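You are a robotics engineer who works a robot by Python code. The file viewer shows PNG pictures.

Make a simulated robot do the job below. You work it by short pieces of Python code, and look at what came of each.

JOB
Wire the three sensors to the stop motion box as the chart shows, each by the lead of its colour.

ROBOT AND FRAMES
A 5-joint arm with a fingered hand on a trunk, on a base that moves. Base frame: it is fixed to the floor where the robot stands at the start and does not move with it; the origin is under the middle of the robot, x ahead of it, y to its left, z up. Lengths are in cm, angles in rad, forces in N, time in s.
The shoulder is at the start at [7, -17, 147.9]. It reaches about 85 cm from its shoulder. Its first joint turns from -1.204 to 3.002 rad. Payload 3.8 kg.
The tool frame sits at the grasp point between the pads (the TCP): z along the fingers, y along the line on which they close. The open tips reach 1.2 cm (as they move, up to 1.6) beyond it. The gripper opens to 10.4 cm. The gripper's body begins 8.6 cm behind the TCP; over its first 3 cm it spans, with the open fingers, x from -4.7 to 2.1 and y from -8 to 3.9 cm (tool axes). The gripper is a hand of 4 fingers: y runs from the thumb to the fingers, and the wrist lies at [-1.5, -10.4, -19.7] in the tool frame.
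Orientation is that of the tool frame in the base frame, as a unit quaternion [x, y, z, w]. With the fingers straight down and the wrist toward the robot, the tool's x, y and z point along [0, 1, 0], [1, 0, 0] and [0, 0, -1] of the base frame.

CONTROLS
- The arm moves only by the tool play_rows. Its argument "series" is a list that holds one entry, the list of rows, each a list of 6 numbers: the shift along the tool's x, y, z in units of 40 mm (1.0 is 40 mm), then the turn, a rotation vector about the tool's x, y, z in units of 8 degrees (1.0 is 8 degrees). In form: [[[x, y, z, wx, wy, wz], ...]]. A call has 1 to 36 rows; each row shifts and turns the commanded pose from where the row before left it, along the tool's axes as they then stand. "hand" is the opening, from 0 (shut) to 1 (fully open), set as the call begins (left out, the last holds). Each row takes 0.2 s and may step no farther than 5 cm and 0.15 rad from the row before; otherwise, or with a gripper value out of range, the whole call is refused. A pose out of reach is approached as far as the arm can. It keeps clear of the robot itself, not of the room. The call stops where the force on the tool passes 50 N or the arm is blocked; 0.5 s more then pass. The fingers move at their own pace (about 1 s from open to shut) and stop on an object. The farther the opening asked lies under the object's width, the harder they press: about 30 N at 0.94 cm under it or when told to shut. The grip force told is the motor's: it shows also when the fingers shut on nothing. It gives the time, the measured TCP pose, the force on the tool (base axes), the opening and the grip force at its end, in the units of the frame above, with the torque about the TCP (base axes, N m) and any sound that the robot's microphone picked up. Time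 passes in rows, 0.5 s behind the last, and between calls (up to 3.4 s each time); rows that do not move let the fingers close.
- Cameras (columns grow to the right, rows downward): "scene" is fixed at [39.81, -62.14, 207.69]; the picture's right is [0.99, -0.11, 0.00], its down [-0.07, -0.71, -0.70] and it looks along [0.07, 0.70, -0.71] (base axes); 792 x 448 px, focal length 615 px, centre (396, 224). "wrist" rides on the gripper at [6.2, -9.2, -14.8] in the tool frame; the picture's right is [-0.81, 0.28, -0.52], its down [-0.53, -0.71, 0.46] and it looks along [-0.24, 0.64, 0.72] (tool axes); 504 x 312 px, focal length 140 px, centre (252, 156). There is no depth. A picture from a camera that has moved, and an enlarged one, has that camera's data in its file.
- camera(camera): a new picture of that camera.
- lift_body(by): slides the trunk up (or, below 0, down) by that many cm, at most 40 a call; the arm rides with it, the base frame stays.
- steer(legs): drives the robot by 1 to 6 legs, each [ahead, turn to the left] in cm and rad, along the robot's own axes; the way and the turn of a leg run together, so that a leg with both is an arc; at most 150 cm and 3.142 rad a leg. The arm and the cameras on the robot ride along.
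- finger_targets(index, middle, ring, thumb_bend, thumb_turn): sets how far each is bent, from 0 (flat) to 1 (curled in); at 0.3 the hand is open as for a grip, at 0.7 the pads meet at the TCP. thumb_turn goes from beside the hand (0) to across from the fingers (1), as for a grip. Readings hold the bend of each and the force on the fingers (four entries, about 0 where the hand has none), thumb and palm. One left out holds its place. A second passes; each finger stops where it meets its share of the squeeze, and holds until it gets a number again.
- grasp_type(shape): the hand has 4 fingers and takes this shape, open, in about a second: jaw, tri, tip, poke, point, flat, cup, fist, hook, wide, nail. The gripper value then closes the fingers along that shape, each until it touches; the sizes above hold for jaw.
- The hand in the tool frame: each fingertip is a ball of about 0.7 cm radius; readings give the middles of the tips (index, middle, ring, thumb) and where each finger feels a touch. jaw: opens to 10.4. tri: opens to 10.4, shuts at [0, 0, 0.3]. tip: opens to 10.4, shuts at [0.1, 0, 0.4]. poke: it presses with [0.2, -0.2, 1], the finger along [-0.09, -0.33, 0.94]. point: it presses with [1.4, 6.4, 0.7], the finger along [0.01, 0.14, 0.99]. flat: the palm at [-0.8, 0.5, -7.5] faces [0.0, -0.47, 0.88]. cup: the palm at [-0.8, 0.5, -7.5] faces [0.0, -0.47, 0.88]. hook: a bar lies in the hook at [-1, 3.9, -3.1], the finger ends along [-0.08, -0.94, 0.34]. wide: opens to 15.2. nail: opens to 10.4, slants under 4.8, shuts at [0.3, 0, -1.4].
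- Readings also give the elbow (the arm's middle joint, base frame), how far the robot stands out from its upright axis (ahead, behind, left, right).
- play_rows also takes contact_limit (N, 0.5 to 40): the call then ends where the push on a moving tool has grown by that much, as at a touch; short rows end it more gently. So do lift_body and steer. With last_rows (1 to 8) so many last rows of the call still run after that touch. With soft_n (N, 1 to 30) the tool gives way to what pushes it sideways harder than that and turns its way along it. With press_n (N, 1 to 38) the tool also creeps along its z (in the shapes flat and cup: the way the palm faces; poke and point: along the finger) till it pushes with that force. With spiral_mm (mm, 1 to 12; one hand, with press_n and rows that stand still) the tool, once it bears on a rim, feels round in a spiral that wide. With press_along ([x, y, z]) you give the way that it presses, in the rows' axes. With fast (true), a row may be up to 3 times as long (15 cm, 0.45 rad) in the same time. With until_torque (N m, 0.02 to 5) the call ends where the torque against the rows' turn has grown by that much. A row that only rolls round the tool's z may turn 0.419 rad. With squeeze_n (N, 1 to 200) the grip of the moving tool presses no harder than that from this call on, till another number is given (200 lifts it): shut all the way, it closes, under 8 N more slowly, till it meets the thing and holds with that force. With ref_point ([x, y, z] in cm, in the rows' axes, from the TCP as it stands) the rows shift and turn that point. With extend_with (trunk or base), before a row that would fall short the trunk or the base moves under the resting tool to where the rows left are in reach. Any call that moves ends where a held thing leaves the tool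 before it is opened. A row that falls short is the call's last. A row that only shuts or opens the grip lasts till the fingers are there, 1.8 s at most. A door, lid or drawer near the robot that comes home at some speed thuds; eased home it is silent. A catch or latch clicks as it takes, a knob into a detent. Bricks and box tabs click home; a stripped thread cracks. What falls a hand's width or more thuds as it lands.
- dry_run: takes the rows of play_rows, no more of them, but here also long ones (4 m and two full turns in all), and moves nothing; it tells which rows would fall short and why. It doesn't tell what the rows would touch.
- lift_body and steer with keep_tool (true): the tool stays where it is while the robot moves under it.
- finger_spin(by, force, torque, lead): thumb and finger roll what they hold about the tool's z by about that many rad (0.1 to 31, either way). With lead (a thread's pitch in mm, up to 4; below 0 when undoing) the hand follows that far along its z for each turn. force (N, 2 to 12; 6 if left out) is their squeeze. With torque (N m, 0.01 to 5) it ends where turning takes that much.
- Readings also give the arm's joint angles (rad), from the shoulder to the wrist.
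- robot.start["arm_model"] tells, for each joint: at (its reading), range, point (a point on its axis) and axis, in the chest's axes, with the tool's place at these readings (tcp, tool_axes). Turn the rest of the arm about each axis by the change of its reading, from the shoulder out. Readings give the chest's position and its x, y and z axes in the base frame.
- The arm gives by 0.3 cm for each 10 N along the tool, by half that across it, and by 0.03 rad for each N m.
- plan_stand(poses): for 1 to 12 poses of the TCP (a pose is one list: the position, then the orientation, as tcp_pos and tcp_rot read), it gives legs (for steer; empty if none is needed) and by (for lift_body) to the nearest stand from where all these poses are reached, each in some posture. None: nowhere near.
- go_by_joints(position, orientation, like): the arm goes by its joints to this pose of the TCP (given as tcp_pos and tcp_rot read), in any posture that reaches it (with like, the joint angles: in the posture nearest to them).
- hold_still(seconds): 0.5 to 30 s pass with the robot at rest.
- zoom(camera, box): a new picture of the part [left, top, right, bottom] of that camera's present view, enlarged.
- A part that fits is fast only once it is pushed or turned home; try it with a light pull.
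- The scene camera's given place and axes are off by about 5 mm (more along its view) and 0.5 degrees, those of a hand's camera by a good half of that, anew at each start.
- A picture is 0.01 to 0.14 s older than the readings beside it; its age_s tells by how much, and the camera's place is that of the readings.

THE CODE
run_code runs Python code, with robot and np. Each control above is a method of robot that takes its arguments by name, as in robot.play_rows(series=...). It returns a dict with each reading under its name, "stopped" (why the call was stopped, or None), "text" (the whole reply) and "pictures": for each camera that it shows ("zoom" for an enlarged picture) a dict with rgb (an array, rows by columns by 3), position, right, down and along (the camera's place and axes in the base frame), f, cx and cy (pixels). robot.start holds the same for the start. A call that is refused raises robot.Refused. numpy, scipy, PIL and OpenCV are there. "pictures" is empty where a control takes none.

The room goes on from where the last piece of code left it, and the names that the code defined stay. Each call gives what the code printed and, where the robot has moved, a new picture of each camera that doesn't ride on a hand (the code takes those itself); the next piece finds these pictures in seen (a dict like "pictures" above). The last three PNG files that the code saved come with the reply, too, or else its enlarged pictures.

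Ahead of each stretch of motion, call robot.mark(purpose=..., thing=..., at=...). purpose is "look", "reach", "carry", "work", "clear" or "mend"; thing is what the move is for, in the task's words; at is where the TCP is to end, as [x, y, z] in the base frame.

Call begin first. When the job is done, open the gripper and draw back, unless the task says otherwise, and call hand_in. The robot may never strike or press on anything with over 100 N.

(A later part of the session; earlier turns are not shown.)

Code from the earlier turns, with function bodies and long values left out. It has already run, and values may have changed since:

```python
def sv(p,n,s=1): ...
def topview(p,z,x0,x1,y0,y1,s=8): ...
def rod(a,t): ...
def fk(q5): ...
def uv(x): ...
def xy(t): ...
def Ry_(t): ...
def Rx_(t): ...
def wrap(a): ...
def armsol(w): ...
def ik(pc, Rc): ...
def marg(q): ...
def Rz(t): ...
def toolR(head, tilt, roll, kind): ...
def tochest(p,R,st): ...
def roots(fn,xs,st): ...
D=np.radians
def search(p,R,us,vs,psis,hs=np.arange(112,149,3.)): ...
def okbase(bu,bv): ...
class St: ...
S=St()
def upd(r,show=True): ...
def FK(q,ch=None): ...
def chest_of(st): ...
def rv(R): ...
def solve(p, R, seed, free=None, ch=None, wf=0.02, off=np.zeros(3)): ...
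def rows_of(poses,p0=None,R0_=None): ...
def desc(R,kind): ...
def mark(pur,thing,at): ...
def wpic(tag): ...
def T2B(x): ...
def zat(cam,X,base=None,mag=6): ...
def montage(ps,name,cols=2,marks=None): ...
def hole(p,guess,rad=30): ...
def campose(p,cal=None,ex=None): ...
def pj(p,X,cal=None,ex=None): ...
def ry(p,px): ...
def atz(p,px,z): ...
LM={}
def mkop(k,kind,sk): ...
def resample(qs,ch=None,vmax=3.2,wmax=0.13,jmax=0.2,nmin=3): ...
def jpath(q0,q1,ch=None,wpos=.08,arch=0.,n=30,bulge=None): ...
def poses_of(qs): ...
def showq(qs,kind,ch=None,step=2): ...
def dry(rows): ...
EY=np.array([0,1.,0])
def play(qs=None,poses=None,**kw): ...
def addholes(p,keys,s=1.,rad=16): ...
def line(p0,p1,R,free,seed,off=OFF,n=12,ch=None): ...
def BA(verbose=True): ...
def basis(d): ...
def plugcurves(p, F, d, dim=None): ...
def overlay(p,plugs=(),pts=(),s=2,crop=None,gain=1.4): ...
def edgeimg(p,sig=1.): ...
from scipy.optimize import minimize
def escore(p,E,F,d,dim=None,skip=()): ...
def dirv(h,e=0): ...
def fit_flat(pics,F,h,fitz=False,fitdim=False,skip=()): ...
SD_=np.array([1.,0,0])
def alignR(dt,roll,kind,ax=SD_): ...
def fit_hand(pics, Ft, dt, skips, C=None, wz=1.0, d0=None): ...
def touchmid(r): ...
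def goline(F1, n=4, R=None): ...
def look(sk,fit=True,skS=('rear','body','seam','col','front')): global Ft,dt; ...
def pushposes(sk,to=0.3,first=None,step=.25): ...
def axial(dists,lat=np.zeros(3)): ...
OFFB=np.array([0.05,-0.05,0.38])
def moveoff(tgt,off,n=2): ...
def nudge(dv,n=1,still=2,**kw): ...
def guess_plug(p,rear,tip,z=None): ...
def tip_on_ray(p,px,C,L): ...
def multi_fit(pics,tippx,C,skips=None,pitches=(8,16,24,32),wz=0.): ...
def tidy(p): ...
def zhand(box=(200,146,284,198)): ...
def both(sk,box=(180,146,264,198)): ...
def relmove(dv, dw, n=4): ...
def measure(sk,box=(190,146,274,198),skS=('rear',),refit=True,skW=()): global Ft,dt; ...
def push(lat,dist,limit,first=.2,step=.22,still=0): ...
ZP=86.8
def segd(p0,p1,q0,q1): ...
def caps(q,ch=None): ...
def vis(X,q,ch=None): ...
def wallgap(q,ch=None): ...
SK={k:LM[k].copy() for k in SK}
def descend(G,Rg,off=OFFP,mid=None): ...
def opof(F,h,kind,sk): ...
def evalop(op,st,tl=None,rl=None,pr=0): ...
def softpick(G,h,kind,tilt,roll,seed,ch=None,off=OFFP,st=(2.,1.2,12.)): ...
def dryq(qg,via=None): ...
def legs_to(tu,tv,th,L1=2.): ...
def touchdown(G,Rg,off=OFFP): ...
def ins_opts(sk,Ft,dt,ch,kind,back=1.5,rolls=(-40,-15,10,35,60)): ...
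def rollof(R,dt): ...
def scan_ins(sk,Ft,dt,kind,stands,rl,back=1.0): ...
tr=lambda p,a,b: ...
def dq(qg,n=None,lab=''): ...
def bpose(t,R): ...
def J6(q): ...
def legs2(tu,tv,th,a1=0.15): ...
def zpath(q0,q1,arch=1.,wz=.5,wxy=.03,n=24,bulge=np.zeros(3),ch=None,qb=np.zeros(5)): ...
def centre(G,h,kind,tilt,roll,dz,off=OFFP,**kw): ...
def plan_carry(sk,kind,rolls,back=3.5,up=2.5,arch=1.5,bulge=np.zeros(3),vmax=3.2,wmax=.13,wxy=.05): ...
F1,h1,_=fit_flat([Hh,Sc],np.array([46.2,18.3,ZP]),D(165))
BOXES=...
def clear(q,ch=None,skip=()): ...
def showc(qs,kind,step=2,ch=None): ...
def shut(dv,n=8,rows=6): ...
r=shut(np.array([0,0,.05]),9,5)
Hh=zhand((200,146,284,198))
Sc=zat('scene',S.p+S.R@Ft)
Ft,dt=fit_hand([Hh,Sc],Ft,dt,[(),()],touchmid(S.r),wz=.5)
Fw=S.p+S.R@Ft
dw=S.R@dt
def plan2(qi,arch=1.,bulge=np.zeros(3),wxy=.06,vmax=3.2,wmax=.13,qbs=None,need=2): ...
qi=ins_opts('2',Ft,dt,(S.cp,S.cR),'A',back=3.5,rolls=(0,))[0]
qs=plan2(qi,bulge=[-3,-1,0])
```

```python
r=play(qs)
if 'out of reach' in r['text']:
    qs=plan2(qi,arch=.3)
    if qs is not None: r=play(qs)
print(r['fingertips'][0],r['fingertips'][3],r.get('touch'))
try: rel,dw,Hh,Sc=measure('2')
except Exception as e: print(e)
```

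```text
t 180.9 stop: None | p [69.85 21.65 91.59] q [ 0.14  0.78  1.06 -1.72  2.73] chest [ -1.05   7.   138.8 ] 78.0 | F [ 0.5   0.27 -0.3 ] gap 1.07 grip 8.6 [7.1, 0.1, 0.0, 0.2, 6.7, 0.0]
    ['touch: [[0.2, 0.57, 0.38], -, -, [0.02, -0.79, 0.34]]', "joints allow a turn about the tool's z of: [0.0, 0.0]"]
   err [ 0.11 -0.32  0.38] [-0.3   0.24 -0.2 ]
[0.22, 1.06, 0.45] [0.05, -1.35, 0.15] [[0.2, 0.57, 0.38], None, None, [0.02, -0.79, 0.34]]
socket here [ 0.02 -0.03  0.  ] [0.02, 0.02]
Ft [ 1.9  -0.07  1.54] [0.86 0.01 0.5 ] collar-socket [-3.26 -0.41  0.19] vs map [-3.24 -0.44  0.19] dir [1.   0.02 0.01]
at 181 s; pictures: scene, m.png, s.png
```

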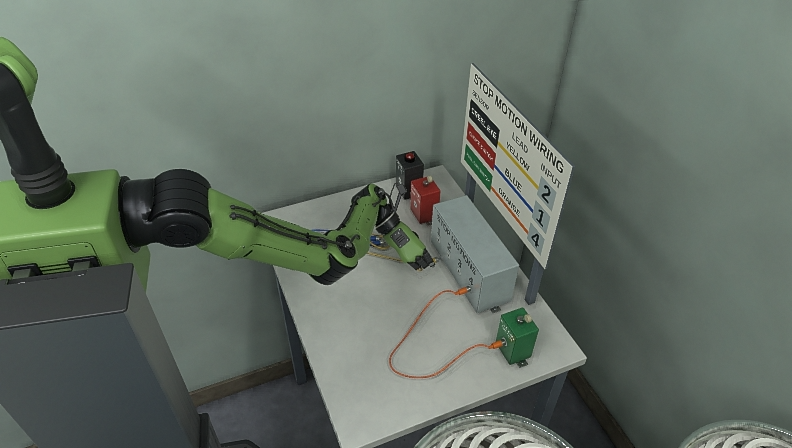

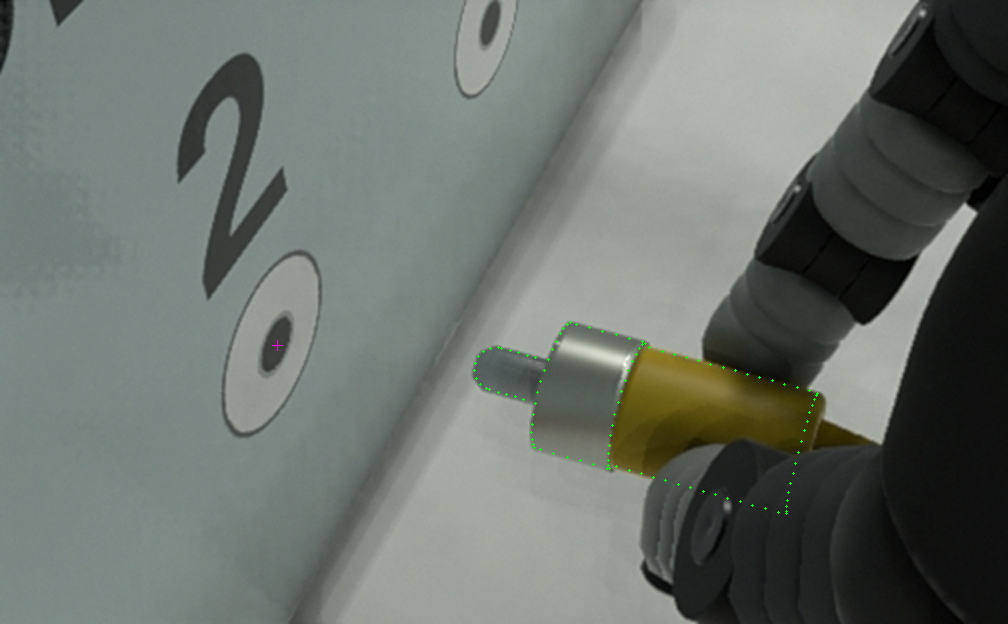

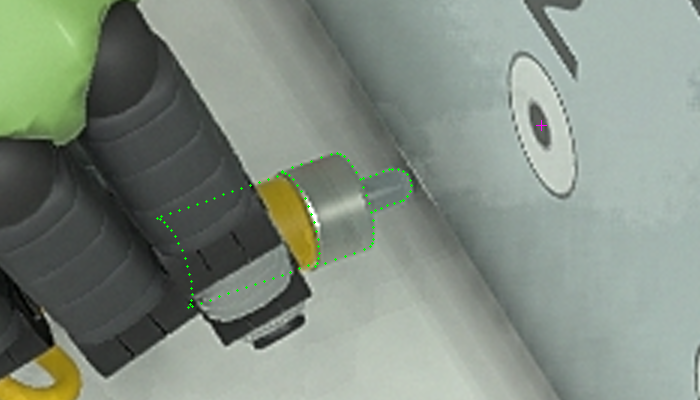

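```python
mark('work','yellow plug into input 2',S.p+np.array([3.2,.4,-.2]))
r=play(poses=relmove(np.array([-1.3,0,0])-rel,dw,n=3),contact_limit=5)
print(r['fingertips'][0],r['fingertips'][3],r.get('touch'))
rel,dw,Hh,Sc=measure('2')
```

```text
t 182.6 stop: None | p [71.78 22.24 91.4 ] q [ 0.23  0.79  0.92 -1.65  2.7 ] chest [ -1.02   7.05 138.8 ] 78.0 | F [-0.4   0.75 -1.  ] gap 1.07 grip 9.0 [7.0, 0.0, 0.0, 0.0, 6.7, 0.0]
    ['touch: [[0.31, 0.58, 0.42], -, -, [-0.02, -0.75, 0.25]]', "joints allow a turn about the tool's z of: [0.0, 0.0]"]
   err [-0.04  0.12 -0.02] [ 0.03 -0.25 -0.13]
[0.22, 1.06, 0.45] [0.05, -1.35, 0.15] [[0.31, 0.58, 0.42], None, None, [-0.02, -0.75, 0.25]]
socket here [ 0.05  0.04 -0.07] [0.02, 0.02]
Ft [ 1.87 -0.04  1.59] [0.86 0.01 0.51] collar-socket [-1.37  0.    0.07] vs map [-1.33  0.04  0.  ] dir [ 1.   -0.01 -0.02]
at 183 s; pictures: scene, m.png, s.png
```

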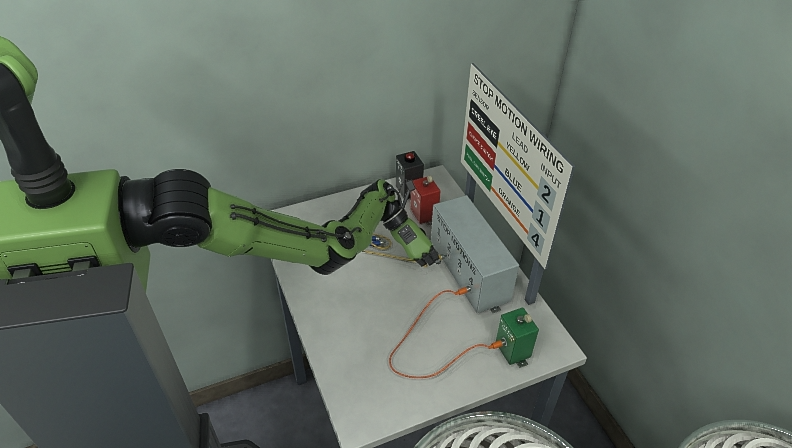

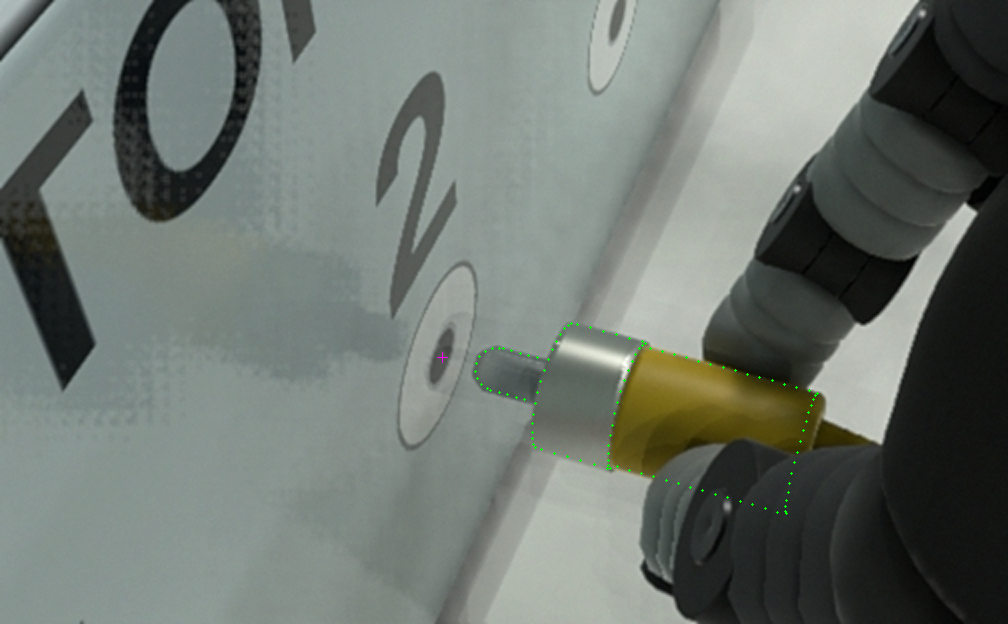

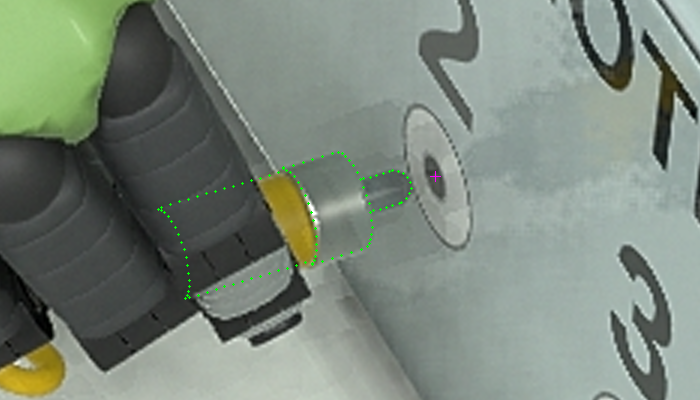

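```python
r=push((-.01,-.04),1.3,5,first=.3,step=.25)
print(r.get('touch'))
Hh,Sc=both('2',(190,146,274,198))
Ft,dt=fit_hand([Hh,Sc],Ft,dt,[('pin',),('rear','pin')],None,wz=1.)
Fw=Hh['tp']+Hh['tR']@Ft;dw=Hh['tR']@dt;print(Ft,dt,Fw-LM['2'],dw)
sv(overlay(Hh,[(Fw,dw)],s=2),'m1.png');sv(overlay(Sc,[(Fw,dw)],s=3,crop=(Fw,700,500)),'m2.png')
```

```text
t 184.3 stop: stopped in row 5: the force on the tool changed by as much as was asked; the commanded pose now lies on the row's line, as far along as the tool got | p [72.67 22.25 91.42] q [ 0.26  0.79  0.87 -1.61  2.69] chest [ -1.32   6.99 138.88] 78.0 | F [-1.81 -0.8   0.2 ] gap 1.01 grip 8.8 [7.7, 0.0, 0.0, 0.0, 6.6, 0.0]
    ['touch: [[0.0, 0.54, 0.31], -, -, [-0.07, -0.8, 0.29]]', "joints allow a turn about the tool's z of: [0.0, 0.0]", "stopped in row 5: the force on the tool changed by as much as was asked; the commanded pose now lies on the row's line, as far along as the tool got"]
   err [-0.41  0.03  0.06] [-0.23  0.01 -0.01]
   moment [-0.01  0.    0.  ] [0.08, 1.0, 0.5] [-0.03, -1.28, 0.2]
[[0.0, 0.54, 0.31], None, None, [-0.07, -0.8, 0.29]]
[ 1.78 -0.04  1.55] [0.84 0.06 0.54] [-0.55  0.01  0.01] [ 1.   -0.05 -0.04]
at 185 s; pictures: scene, m1.png, m2.png
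```

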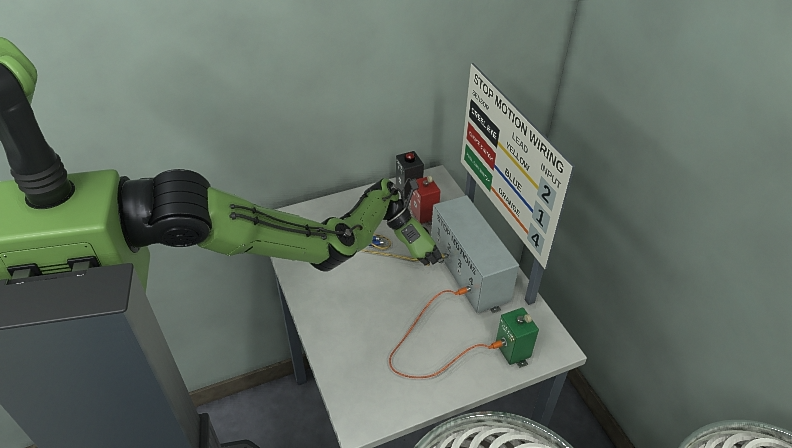

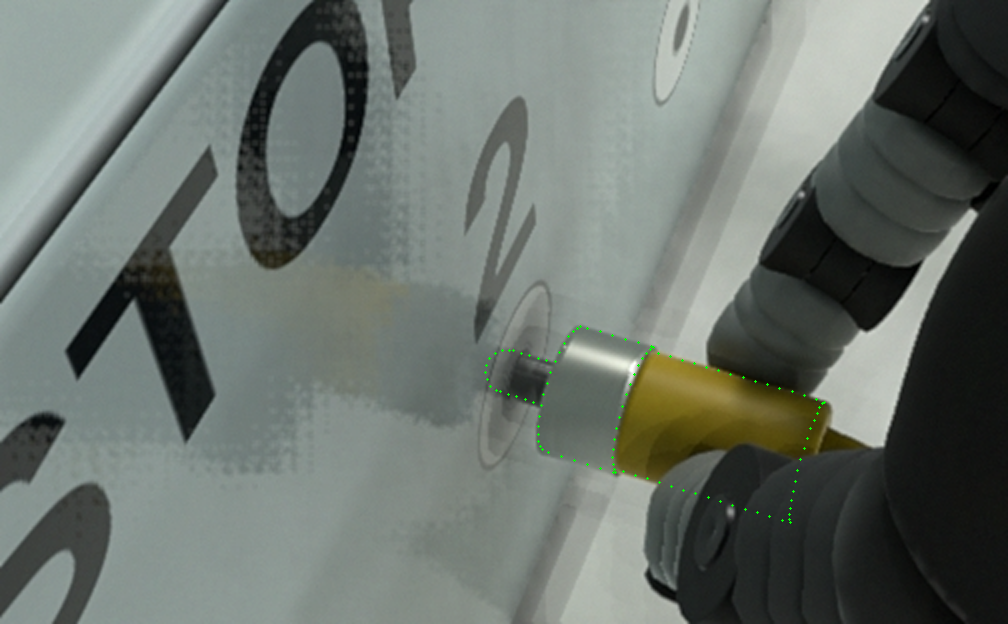

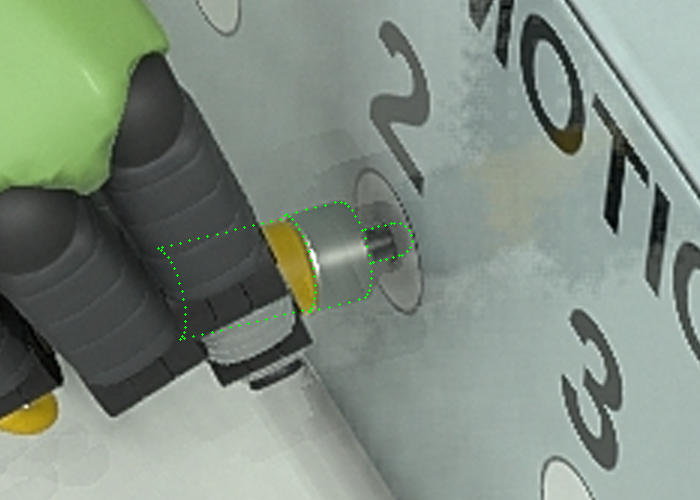

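```python
tgt=LM['2']+np.array([-3.95,.06,-.15])
P=[(S.p,S.R)]*2+moveoff(tgt,OFFB,2)
r=play(poses=P,hand=0.25)
print(r['fingertips'][0],r['fingertips'][3],r.get('touch'))
Hh,Sc=both('2',(190,146,274,198))
F_,d_=fit_hand([Hh,Sc],Hh['tR'].T@(Fw-Hh['tp']),Hh['tR'].T@dw,[('pin',),('pin',)],None,wz=.1)
Fw=Hh['tp']+Hh['tR']@F_;dw=Hh['tR']@d_;print(Fw-LM['2'],dw)
ft=[S.p+S.R@np.array(t) for t in r['fingertips']];print('tips',ft[0]-LM['2'],ft[3]-LM['2'],'shoulder',Fw-2.88*dw-LM['2'])
sv(overlay(Hh,[(Fw,dw)],s=2),'m1.png');sv(overlay(Sc,[(Fw,dw)],s=3,crop=(Fw,700,500)),'m2.png')
```

```text
t 189.6 stop: None | p [71.39 22.38 91.17] q [ 0.22  0.78  0.93 -1.65  2.71] chest [ -1.29   7.   138.88] 78.0 | F [ 0.15  0.16 -0.6 ] gap 2.25 grip 0.0 [0.0, 0.0, 0.1, 0.1, 0.0, 0.1]
    ["joints allow a turn about the tool's z of: [0.0, 0.0]"]
   err [ 0.06  0.11 -0.  ] [0.05 0.21 0.06]
[-0.07, 1.99, 0.43] [0.01, -2.12, 0.33] None
[-0.56  0.   -0.22] [ 0.99 -0.06 -0.08]
tips [-3.95 -1.87 -0.17] [-3.96  2.24 -0.21] shoulder [-3.42  0.18  0.01]
at 190 s; pictures: scene, m1.png, m2.png
```

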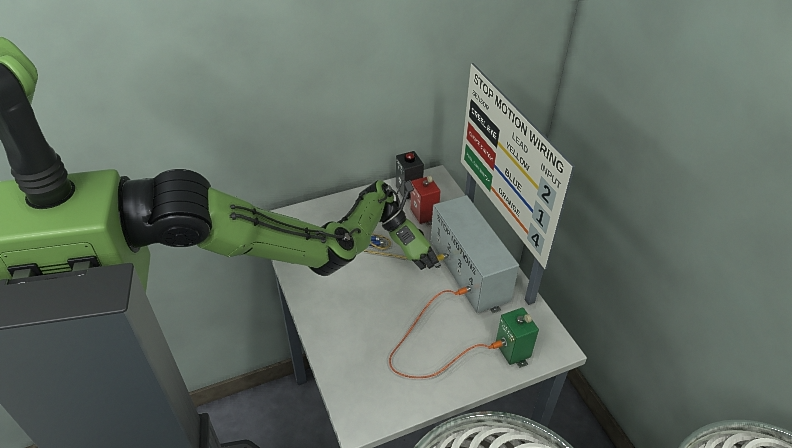

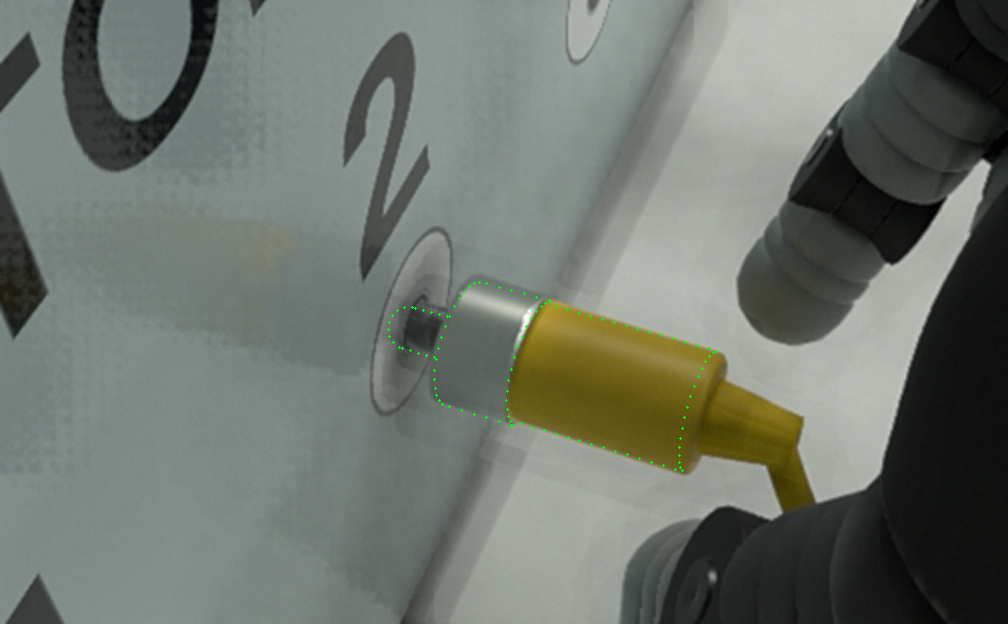

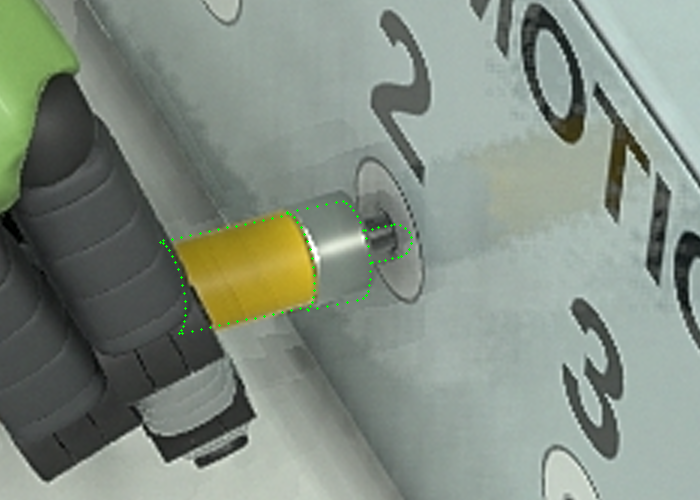

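```python
def fit_in(pics,X,skips=None,a0=.55):
    skips=skips or [('pin',)]*len(pics);best=None
    for p0 in (-.1,0,.1,.2):
      for y0 in (-.1,0,.1):
        x=np.array([a0,y0*3,p0*3,0,0])
        def un(x):
            d=np.array([1,x[1]/3,x[2]/3]);d/=np.linalg.norm(d);return X+np.array([0,x[3],x[4]])-x[0]*d,d
        for sig in (3,1.2):
            Es=[edgeimg(p,sig) for p in pics]
            f=lambda x:-sum(escore(p,E,*un(x),None,sk) for p,E,sk in zip(pics,Es,skips))+2*((x[3]/.05)**2+(x[4]/.05)**2)
            r=minimize(f,x,method='Nelder-Mead',options=dict(initial_simplex=np.vstack([x,x+np.eye(5)*.03*sig]),xatol=.004,fatol=.08,maxfev=400));x=r.x
        if best is None or r.fun<best[0]: best=(r.fun,*un(x),x)
    print('fit_in',round(best[0],1),best[3]);return best[1],best[2]
Fw,dw=fit_in([Hh,Sc],LM['2'],[('pin',),('pin','rear')]);print(Fw-LM['2'],dw,'shoulder',Fw-2.88*dw-LM['2'],'boot',Fw-3.45*dw-LM['2'])
sv(overlay(Hh,[(Fw,dw)],[LM['2']],s=2),'m1.png');sv(overlay(Sc,[(Fw,dw)],[LM['2']],s=3,crop=(Fw,700,500)),'m2.png')
```

```text
fit_in -585.8 [ 0.53 -0.11  0.03  0.02 -0.04]
[-0.53  0.04 -0.05] [ 1.   -0.04  0.01] shoulder [-3.41  0.15 -0.08] boot [-3.98  0.17 -0.09]
at 190 s; pictures: m1.png, m2.png
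```

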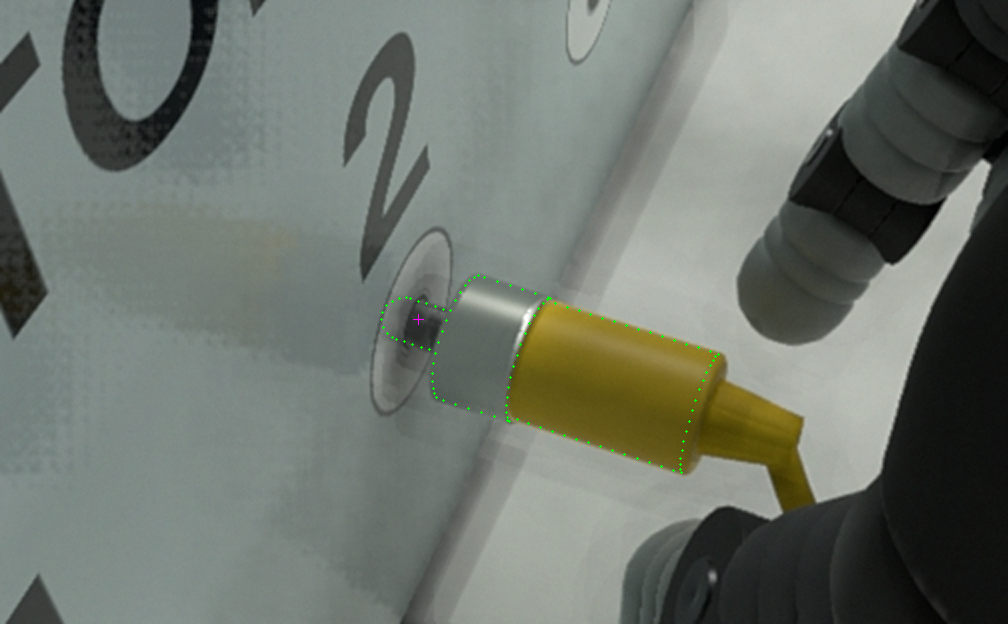

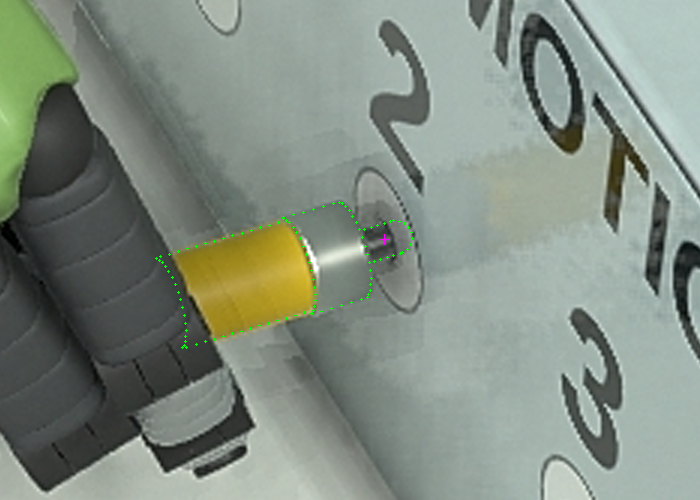

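```python
r=shut(np.array([0.03,-.03,.06]),30,4)
Ft=S.R.T@(Fw-S.p);dt=S.R.T@SD_
ft=[S.p+S.R@np.array(t) for t in r['fingertips']];print('tips',ft[0]-LM['2'],ft[3]-LM['2'])
if r['finger_gap']>.35:
    r=push((.12,.03),1.4,14,first=.25,step=.25)
    print(r.get('touch'))
Hh,Sc=both('2',(190,146,274,198))
Fw,dw=fit_in([Hh,Sc],LM['2'],[('pin',),('pin','rear')],a0=.3);print(Fw-LM['2'],dw)
sv(overlay(Hh,[(Fw,dw)],[LM['2']],s=2),'m1.png');sv(overlay(Sc,[(Fw,dw)],[LM['2']],s=3,crop=(Fw,700,500)),'m2.png')
```

```text
t 191.5 stop: None | p [71.35 22.25 91.13] q [ 0.23  0.78  0.92 -1.65  2.71] chest [ -1.36   6.97 138.88] 77.9 | F [-3.95 -1.62  0.4 ] gap 0.2 grip 30.1 [25.5, 0.1, 0.0, 0.0, 21.6, 0.1]
    ['mean force: [-1.35, -0.99, 0.22]', 'touch: [[0.24, 0.43, 0.34], -, -, [0.04, -0.35, 0.25]]', "joints allow a turn about the tool's z of: [0.0, 0.0]"]
   err [-0.07 -0.1  -0.1 ] [-0.1   0.08  0.14]
[0.12, 0.73, 0.39] [-0.09, -0.86, 0.35] [[0.24, 0.43, 0.34], None, None, [0.04, -0.35, 0.25]]
tips [-3.86 -0.74 -0.14] [-4.07  0.84 -0.27]
fit_in -603.8 [ 0.55  0.11  0.11  0.   -0.01]
[-0.55 -0.02 -0.03] [1.   0.04 0.04]
at 192 s; pictures: scene, m1.png, m2.png
```

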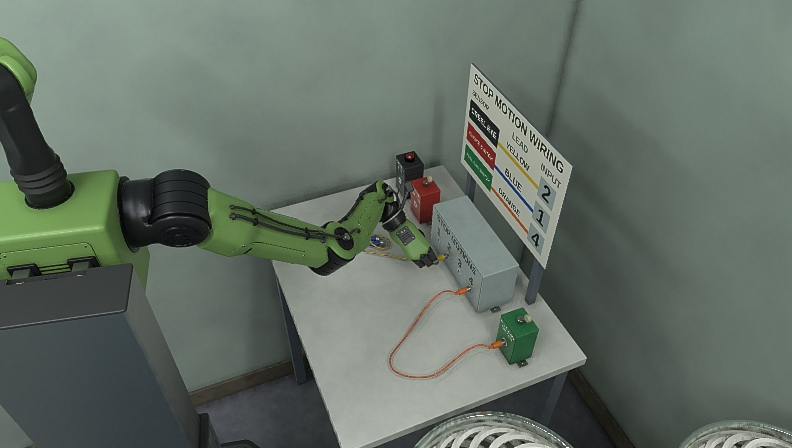

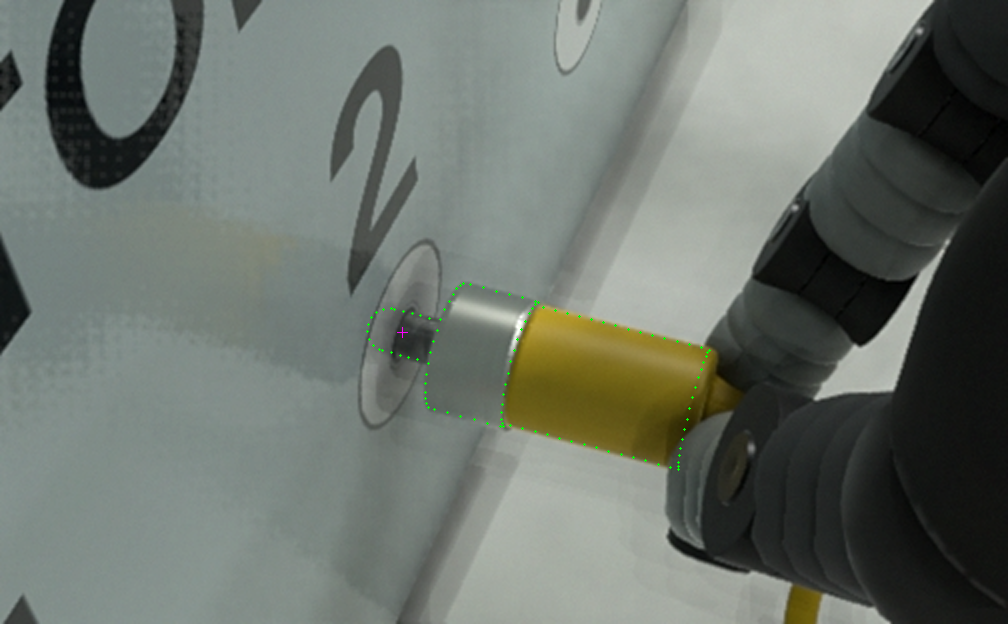

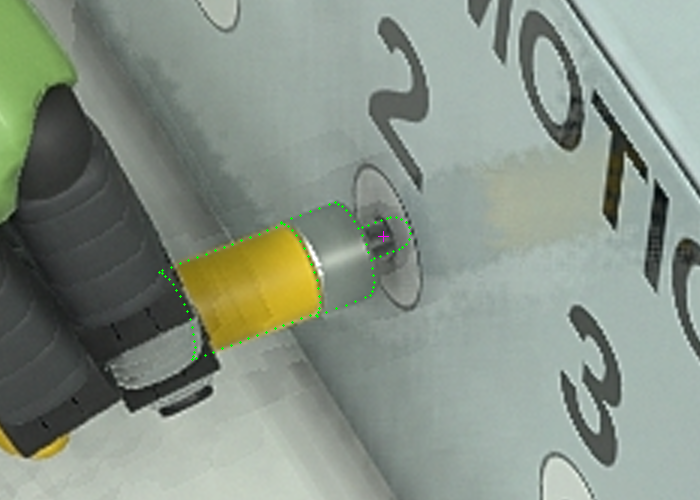

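```python
r=push((.3,.1),1.3,12,first=.25,step=.25)
print(r.get('touch'))
Hh,Sc=both('2',(190,146,274,198))
Fw,dw=fit_in([Hh,Sc],LM['2'],[('pin',),('pin','rear')],a0=.3);print(Fw-LM['2'],dw)
sv(overlay(Hh,[(Fw,dw)],[LM['2']],s=2),'m1.png');sv(overlay(Sc,[(Fw,dw)],[LM['2']],s=3,crop=(Fw,700,500)),'m2.png')
```

```text
t 194.0 stop: stopped in row 5: the force on the tool changed by as much as was asked; the commanded pose now lies on the row's line, as far along as the tool got | p [71.79 22.41 91.12] q [ 0.26  0.78  0.86 -1.62  2.7 ] chest [ -1.49   6.88 138.71] 78.0 | F [-6.31 -1.83  2.7 ] gap 0.13 grip 30.3 [30.5, 0.0, 0.0, 0.0, 24.4, 0.1]
    ['touch: [[0.25, 0.6, 0.53], -, -, [-0.01, -0.21, 0.29]]', "joints allow a turn about the tool's z of: [0.0, 0.0]", 'heard: snap', "stopped in row 5: the force on the tool changed by as much as was asked; the commanded pose now lies on the row's line, as far along as the tool got"]
   err [-0.81 -0.14 -0.11] [-1.   -0.41  0.18]
   moment [-0.03 -0.02 -0.08] [0.19, 0.89, 0.44] [-0.06, -0.68, 0.22]
[[0.25, 0.6, 0.53], None, None, [-0.01, -0.21, 0.29]]
fit_in -586.5 [ 0.04  0.03  0.15  0.01 -0.02]
[-0.04  0.01 -0.03] [1.   0.01 0.05]
at 194 s; pictures: scene, m1.png, m2.png
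```

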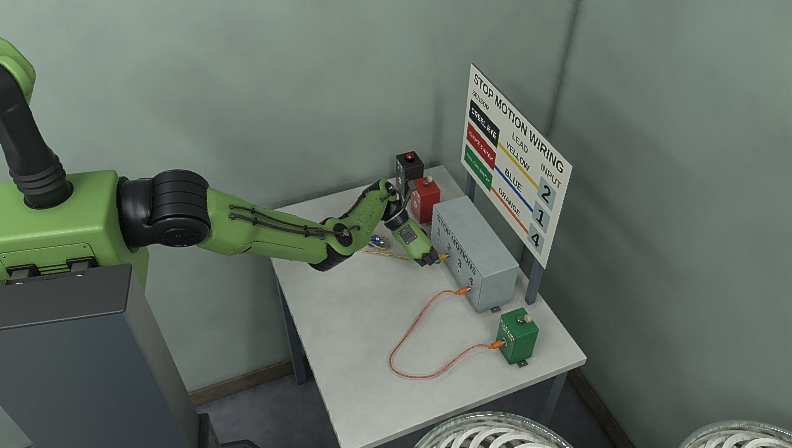

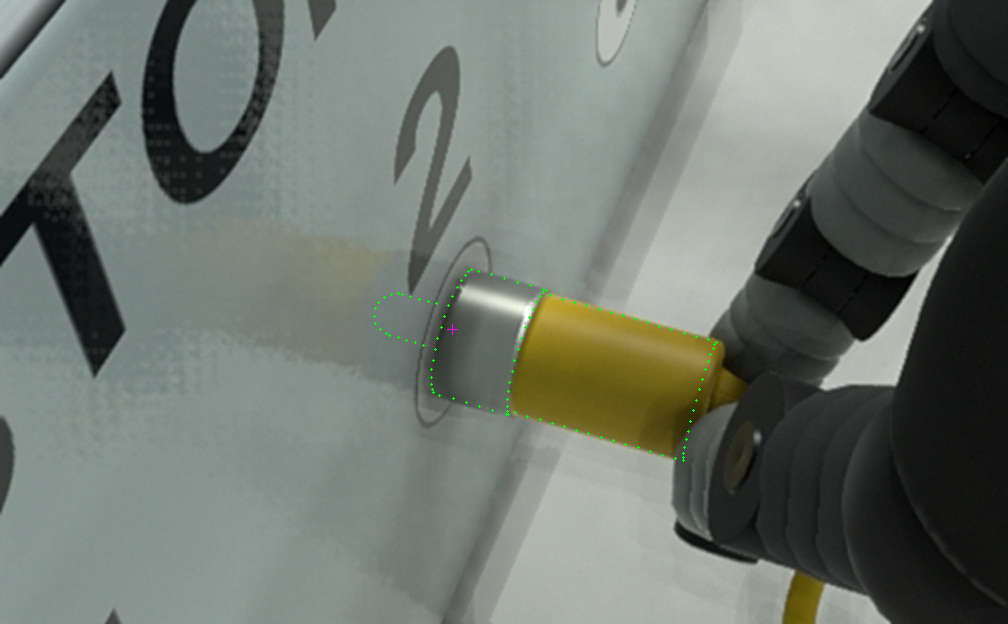

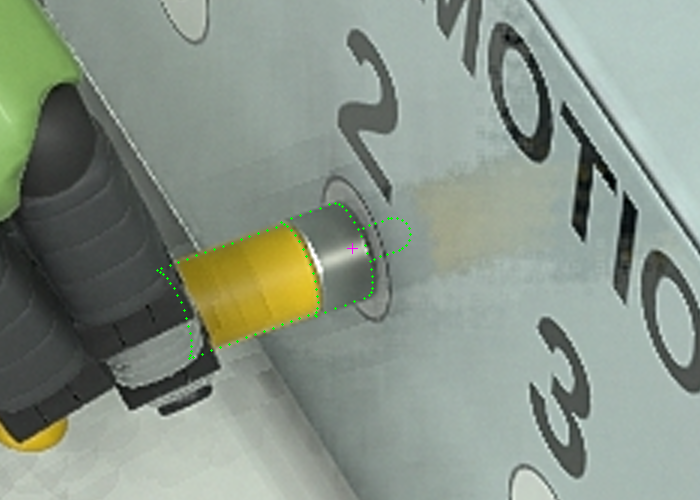

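```python
r=nudge([-.75,-.05,.05],n=2,still=2)
Hh,Sc=both('2',(190,146,274,198))
Fw,dw=fit_in([Hh,Sc],LM['2'],[('pin',),('pin','rear')],a0=.1);print(Fw-LM['2'],dw)
sv(overlay(Hh,[],[],s=2),'m1.png')
sv(overlay(zat('scene',np.array([60,38,87]),mag=4),s=2),'m2.png')
w=robot.camera(camera='wrist')['pictures']['wrist'];sv(w,'m3.png',3)
```

```text
t 195.0 stop: None | p [71.76 22.41 91.22] q [ 0.24  0.78  0.89 -1.64  2.7 ] chest [ -1.22   6.92 138.89] 77.9 | F [4.42 0.43 0.5 ] gap 0.13 grip 30.1 [26.5, 0.0, 0.1, 0.0, 23.6, 0.0]
    ['mean force: [3.85, 1.18, 1.19]', 'touch: [[0.18, 0.56, 0.37], -, -, [0.1, -0.17, 0.31]]', "joints allow a turn about the tool's z of: [0.0, 0.0]"]
   err [0.72 0.05 0.05] [ 0.47  0.1  -0.18]
   MEAN F [4.03 0.   1.19]
   moment [-0.02 -0.04 -0.05] [0.19, 0.88, 0.38] [-0.06, -0.68, 0.22]
fit_in -598.8 [-0.01  0.03  0.11  0.   -0.05]
[ 0.01  0.   -0.05] [1.   0.01 0.04]
at 195 s; pictures: scene, m1.png, m2.png, m3.png
```

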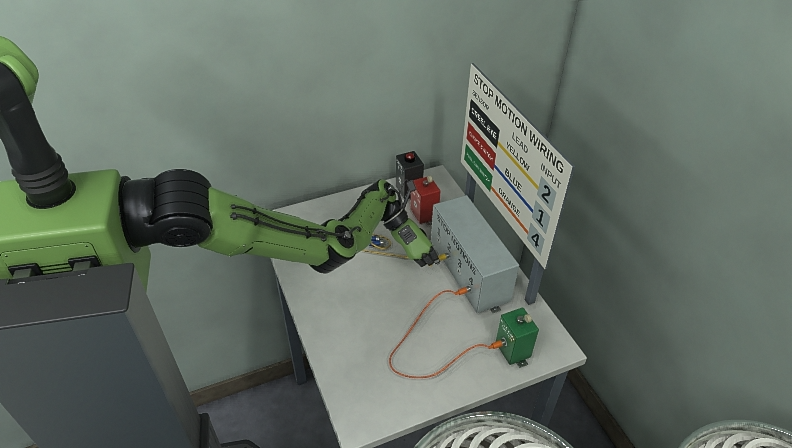

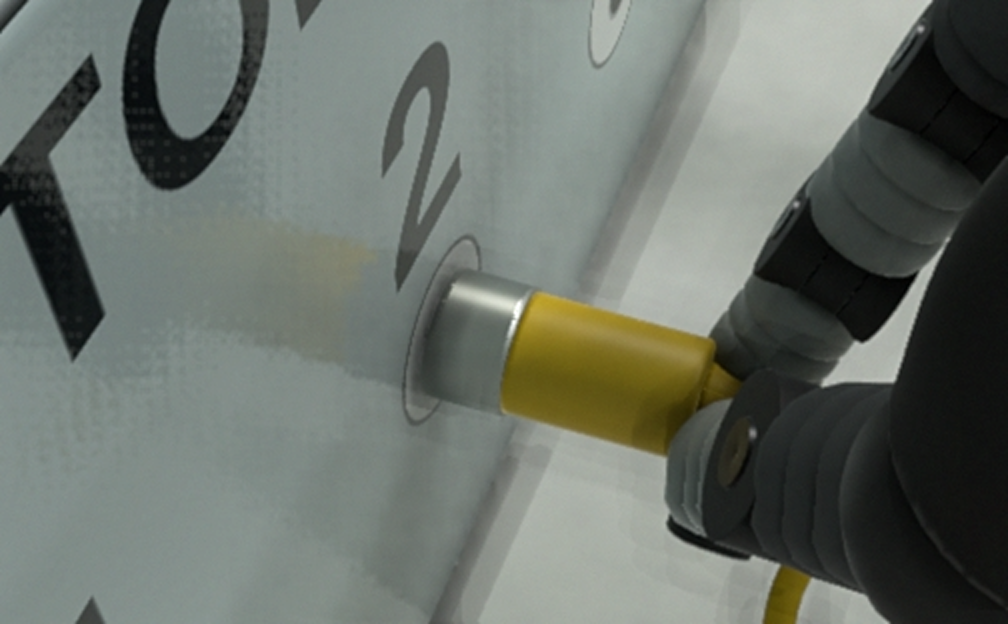

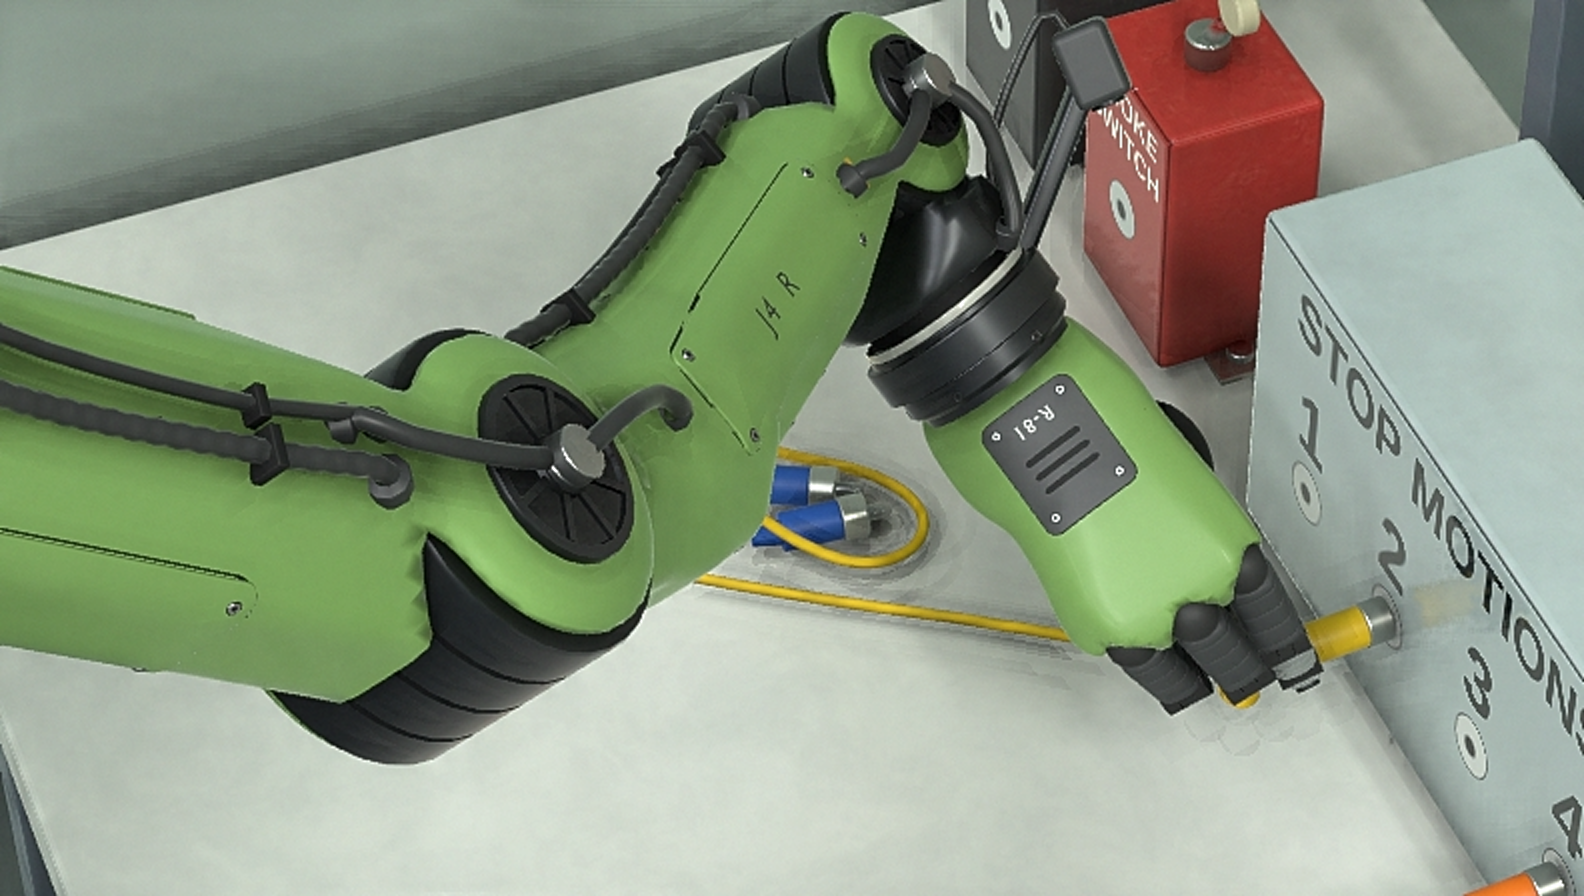

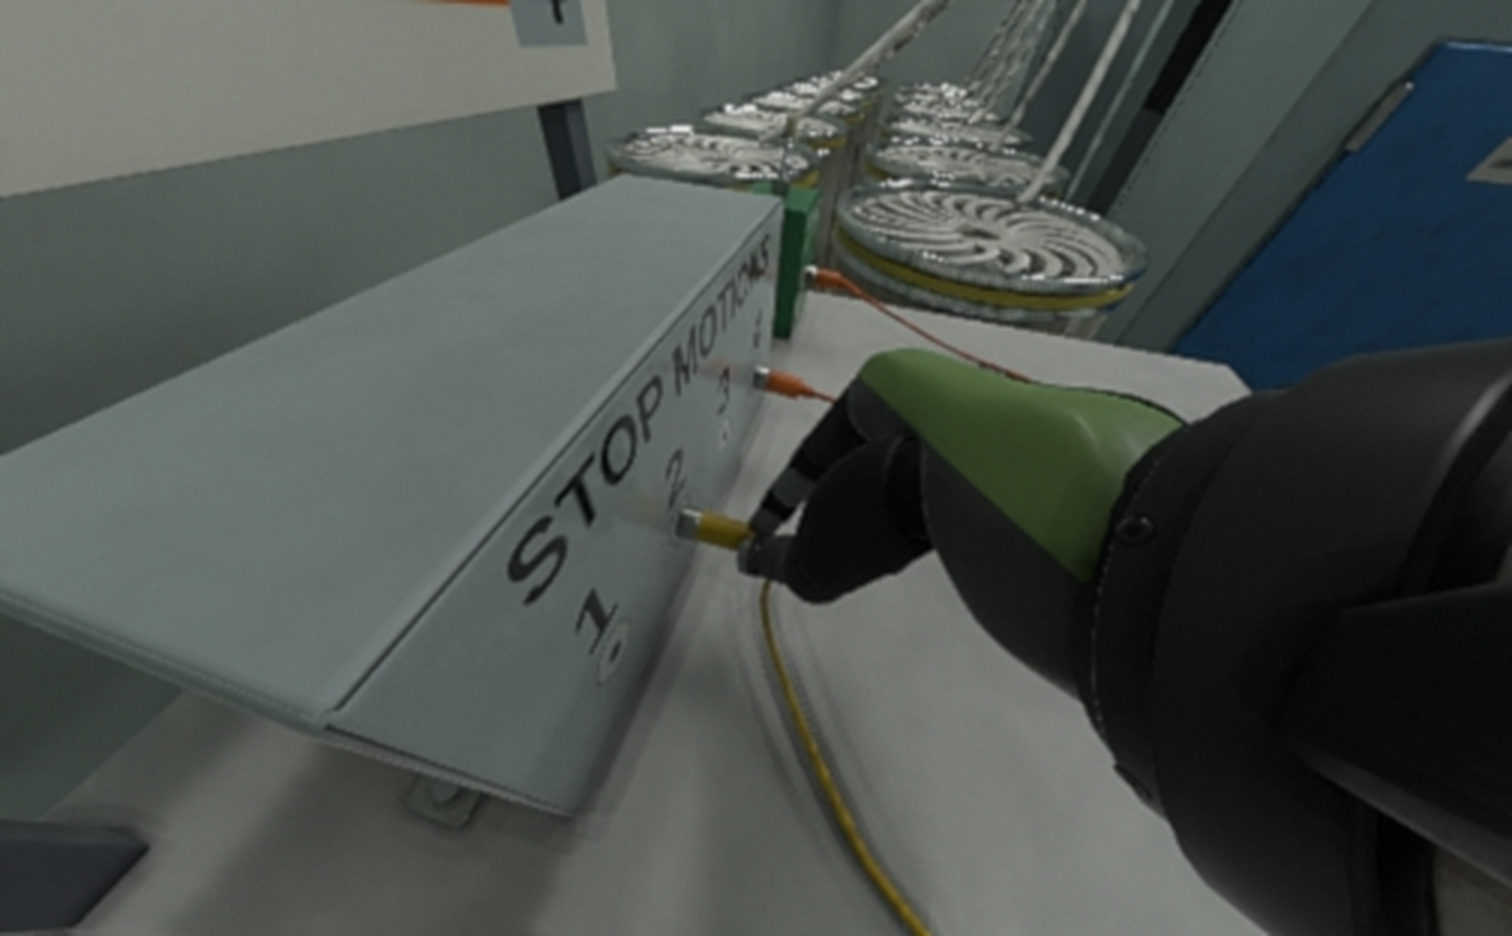

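```python
import time,itertools
t0=time.time()
def scan_op(F,h,kind,sk,us,vs,hs,zs,mm=.12,pr=0):
    op=opof(F,h,kind,sk);res=[]
    for st in itertools.product(us,vs,hs,zs):
        if np.hypot(st[0]-36.2,st[1]+10.5)<35: continue
        s_=(st[0],st[1],D(st[2]),st[3]);ch=chest_of(s_)
        for o in evalop(op,s_,pr=pr):
            if o[0]<mm: continue
            c1=clear(o[5],ch);c2=clear(o[6],ch)
            if min(c1[1],c2[1])<1.5: continue
            res.append((st,o[0],o[1],o[2],o[3],o[4],o[5],o[6],c1[1],c2[1],vis(np.array([*op[1],ZP]),o[5],ch),vis(SK[sk]-SD_*.8,o[6],ch)))
    return res
Y2=np.array([58.8,47.8,ZP]);H2=D(153)
RA=scan_op(Y2,H2,'A','blk',(-6,0,6,12),(4,12,20,27),(40,55,70,85),(124,131,138))
print(time.time()-t0,len(RA))
RA.sort(key=lambda r:-r[1])
for r in RA[:30]: print(r)
```

```text
0.6110000610351562 0
at 195 s; pictures: none, as the robot has not moved
```

```python
t0=time.time()
RA=scan_op(Y2,H2,'A','blk',(-6,-2,2,6,10,14),(4,10,16,22,27),(20,35,45,55,63,70,78,86,95),(120,124,128,132,136,140),mm=.05)
print(time.time()-t0,len(RA))
RA.sort(key=lambda r:-r[1])
for r in RA[:25]: print(r)
RB=scan_op(Y2,H2,'B','blk',(-6,-2,2,6,10,14),(4,10,16,22,27),(20,35,45,55,63,70,78,86,95),(120,124,128,132,136,140),mm=.05)
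RB.sort(key=lambda r:-r[1]);print(len(RB))
for r in RB[:25]: print(r)
```

```text
4.7049596309661865 10
((2, 10, 78, 120), 0.33, 22, 31, 1, 0, array([-0.81,  1.84,  1.46,  0.24,  2.28]), array([ 1.03,  0.65,  0.66, -1.68,  2.59]), 4.3, 1.8, ('upper', np.float64(-3.4)), ('palm2', np.float64(-0.5)))
((-2, 22, 70, 120), 0.22, 28, 27, 1, 0, array([-0.78,  1.73,  1.34,  0.54,  2.15]), array([ 0.83,  0.67,  0.99, -1.79,  2.56]), 3.6, 1.9, ('upper', np.float64(-3.1)), ('palm2', np.float64(0.0)))
((2, 16, 70, 120), 0.21, 16, 28, 1, 0, array([-0.82,  1.94,  1.61,  0.12,  2.22]), array([ 1.03,  0.56,  0.76, -1.8 ,  2.46]), 4.9, 1.8, ('upper', np.float64(-1.0)), ('palm2', np.float64(-0.7)))
((6, 10, 78, 120), 0.17, 30, 32, 1, 0, array([-0.75,  1.75,  1.55,  0.25,  2.29]), array([ 0.81,  0.61,  1.06, -1.83,  2.79]), 3.4, 2.1, ('upper', np.float64(-5.9)), ('palm2', np.float64(0.5)))
((-2, 27, 63, 120), 0.16, 22, 26, 1, 0, array([-0.8 ,  1.83,  1.46,  0.43,  2.08]), array([ 0.87,  0.6 ,  1.  , -1.85,  2.42]), 4.3, 1.7, ('thumb', np.float64(-0.7)), ('palm2', np.float64(-0.5)))
((2, 22, 63, 120), 0.11, 13, 64, 1, 1, array([-0.83,  2.  ,  1.71,  0.06,  2.14]), array([-1.05,  2.31,  1.33,  0.29, -1.11]), 4.9, 1.6, ('thumb', np.float64(-0.8)), ('wrist', np.float64(-2.1)))
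((2, 16, 70, 120), 0.1, 16, 67, 1, 1, array([-0.82,  1.94,  1.61,  0.12,  2.22]), array([-1.06,  2.24,  1.29,  0.22, -1.03]), 4.9, 1.6, ('upper', np.float64(-1.0)), ('wrist', np.float64(-2.0)))
((2, 22, 63, 120), 0.1, 13, 26, 1, 0, array([-0.83,  2.  ,  1.71,  0.06,  2.14]), array([ 0.99,  0.5 ,  0.88, -1.91,  2.36]), 4.9, 1.7, ('thumb', np.float64(-0.8)), ('palm2', np.float64(-0.8)))
((2, 27, 63, 124), 0.08, 16, 64, 1, 1, array([-0.85,  1.81,  1.67,  0.13,  1.99]), array([-1.07,  2.19,  1.42,  0.15, -1.2 ]), 4.6, 1.8, ('thumb', np.float64(-0.8)), ('wrist', np.float64(-1.5)))
((6, 16, 70, 120), 0.06, 23, 29, 1, 0, array([-0.78,  1.87,  1.71,  0.11,  2.23]), array([ 0.83,  0.53,  1.14, -1.95,  2.62]), 4.1, 1.8, ('upper', np.float64(-3.1)), ('palm2', np.float64(-0.4)))
0
at 195 s; pictures: none, as the robot has not moved
```

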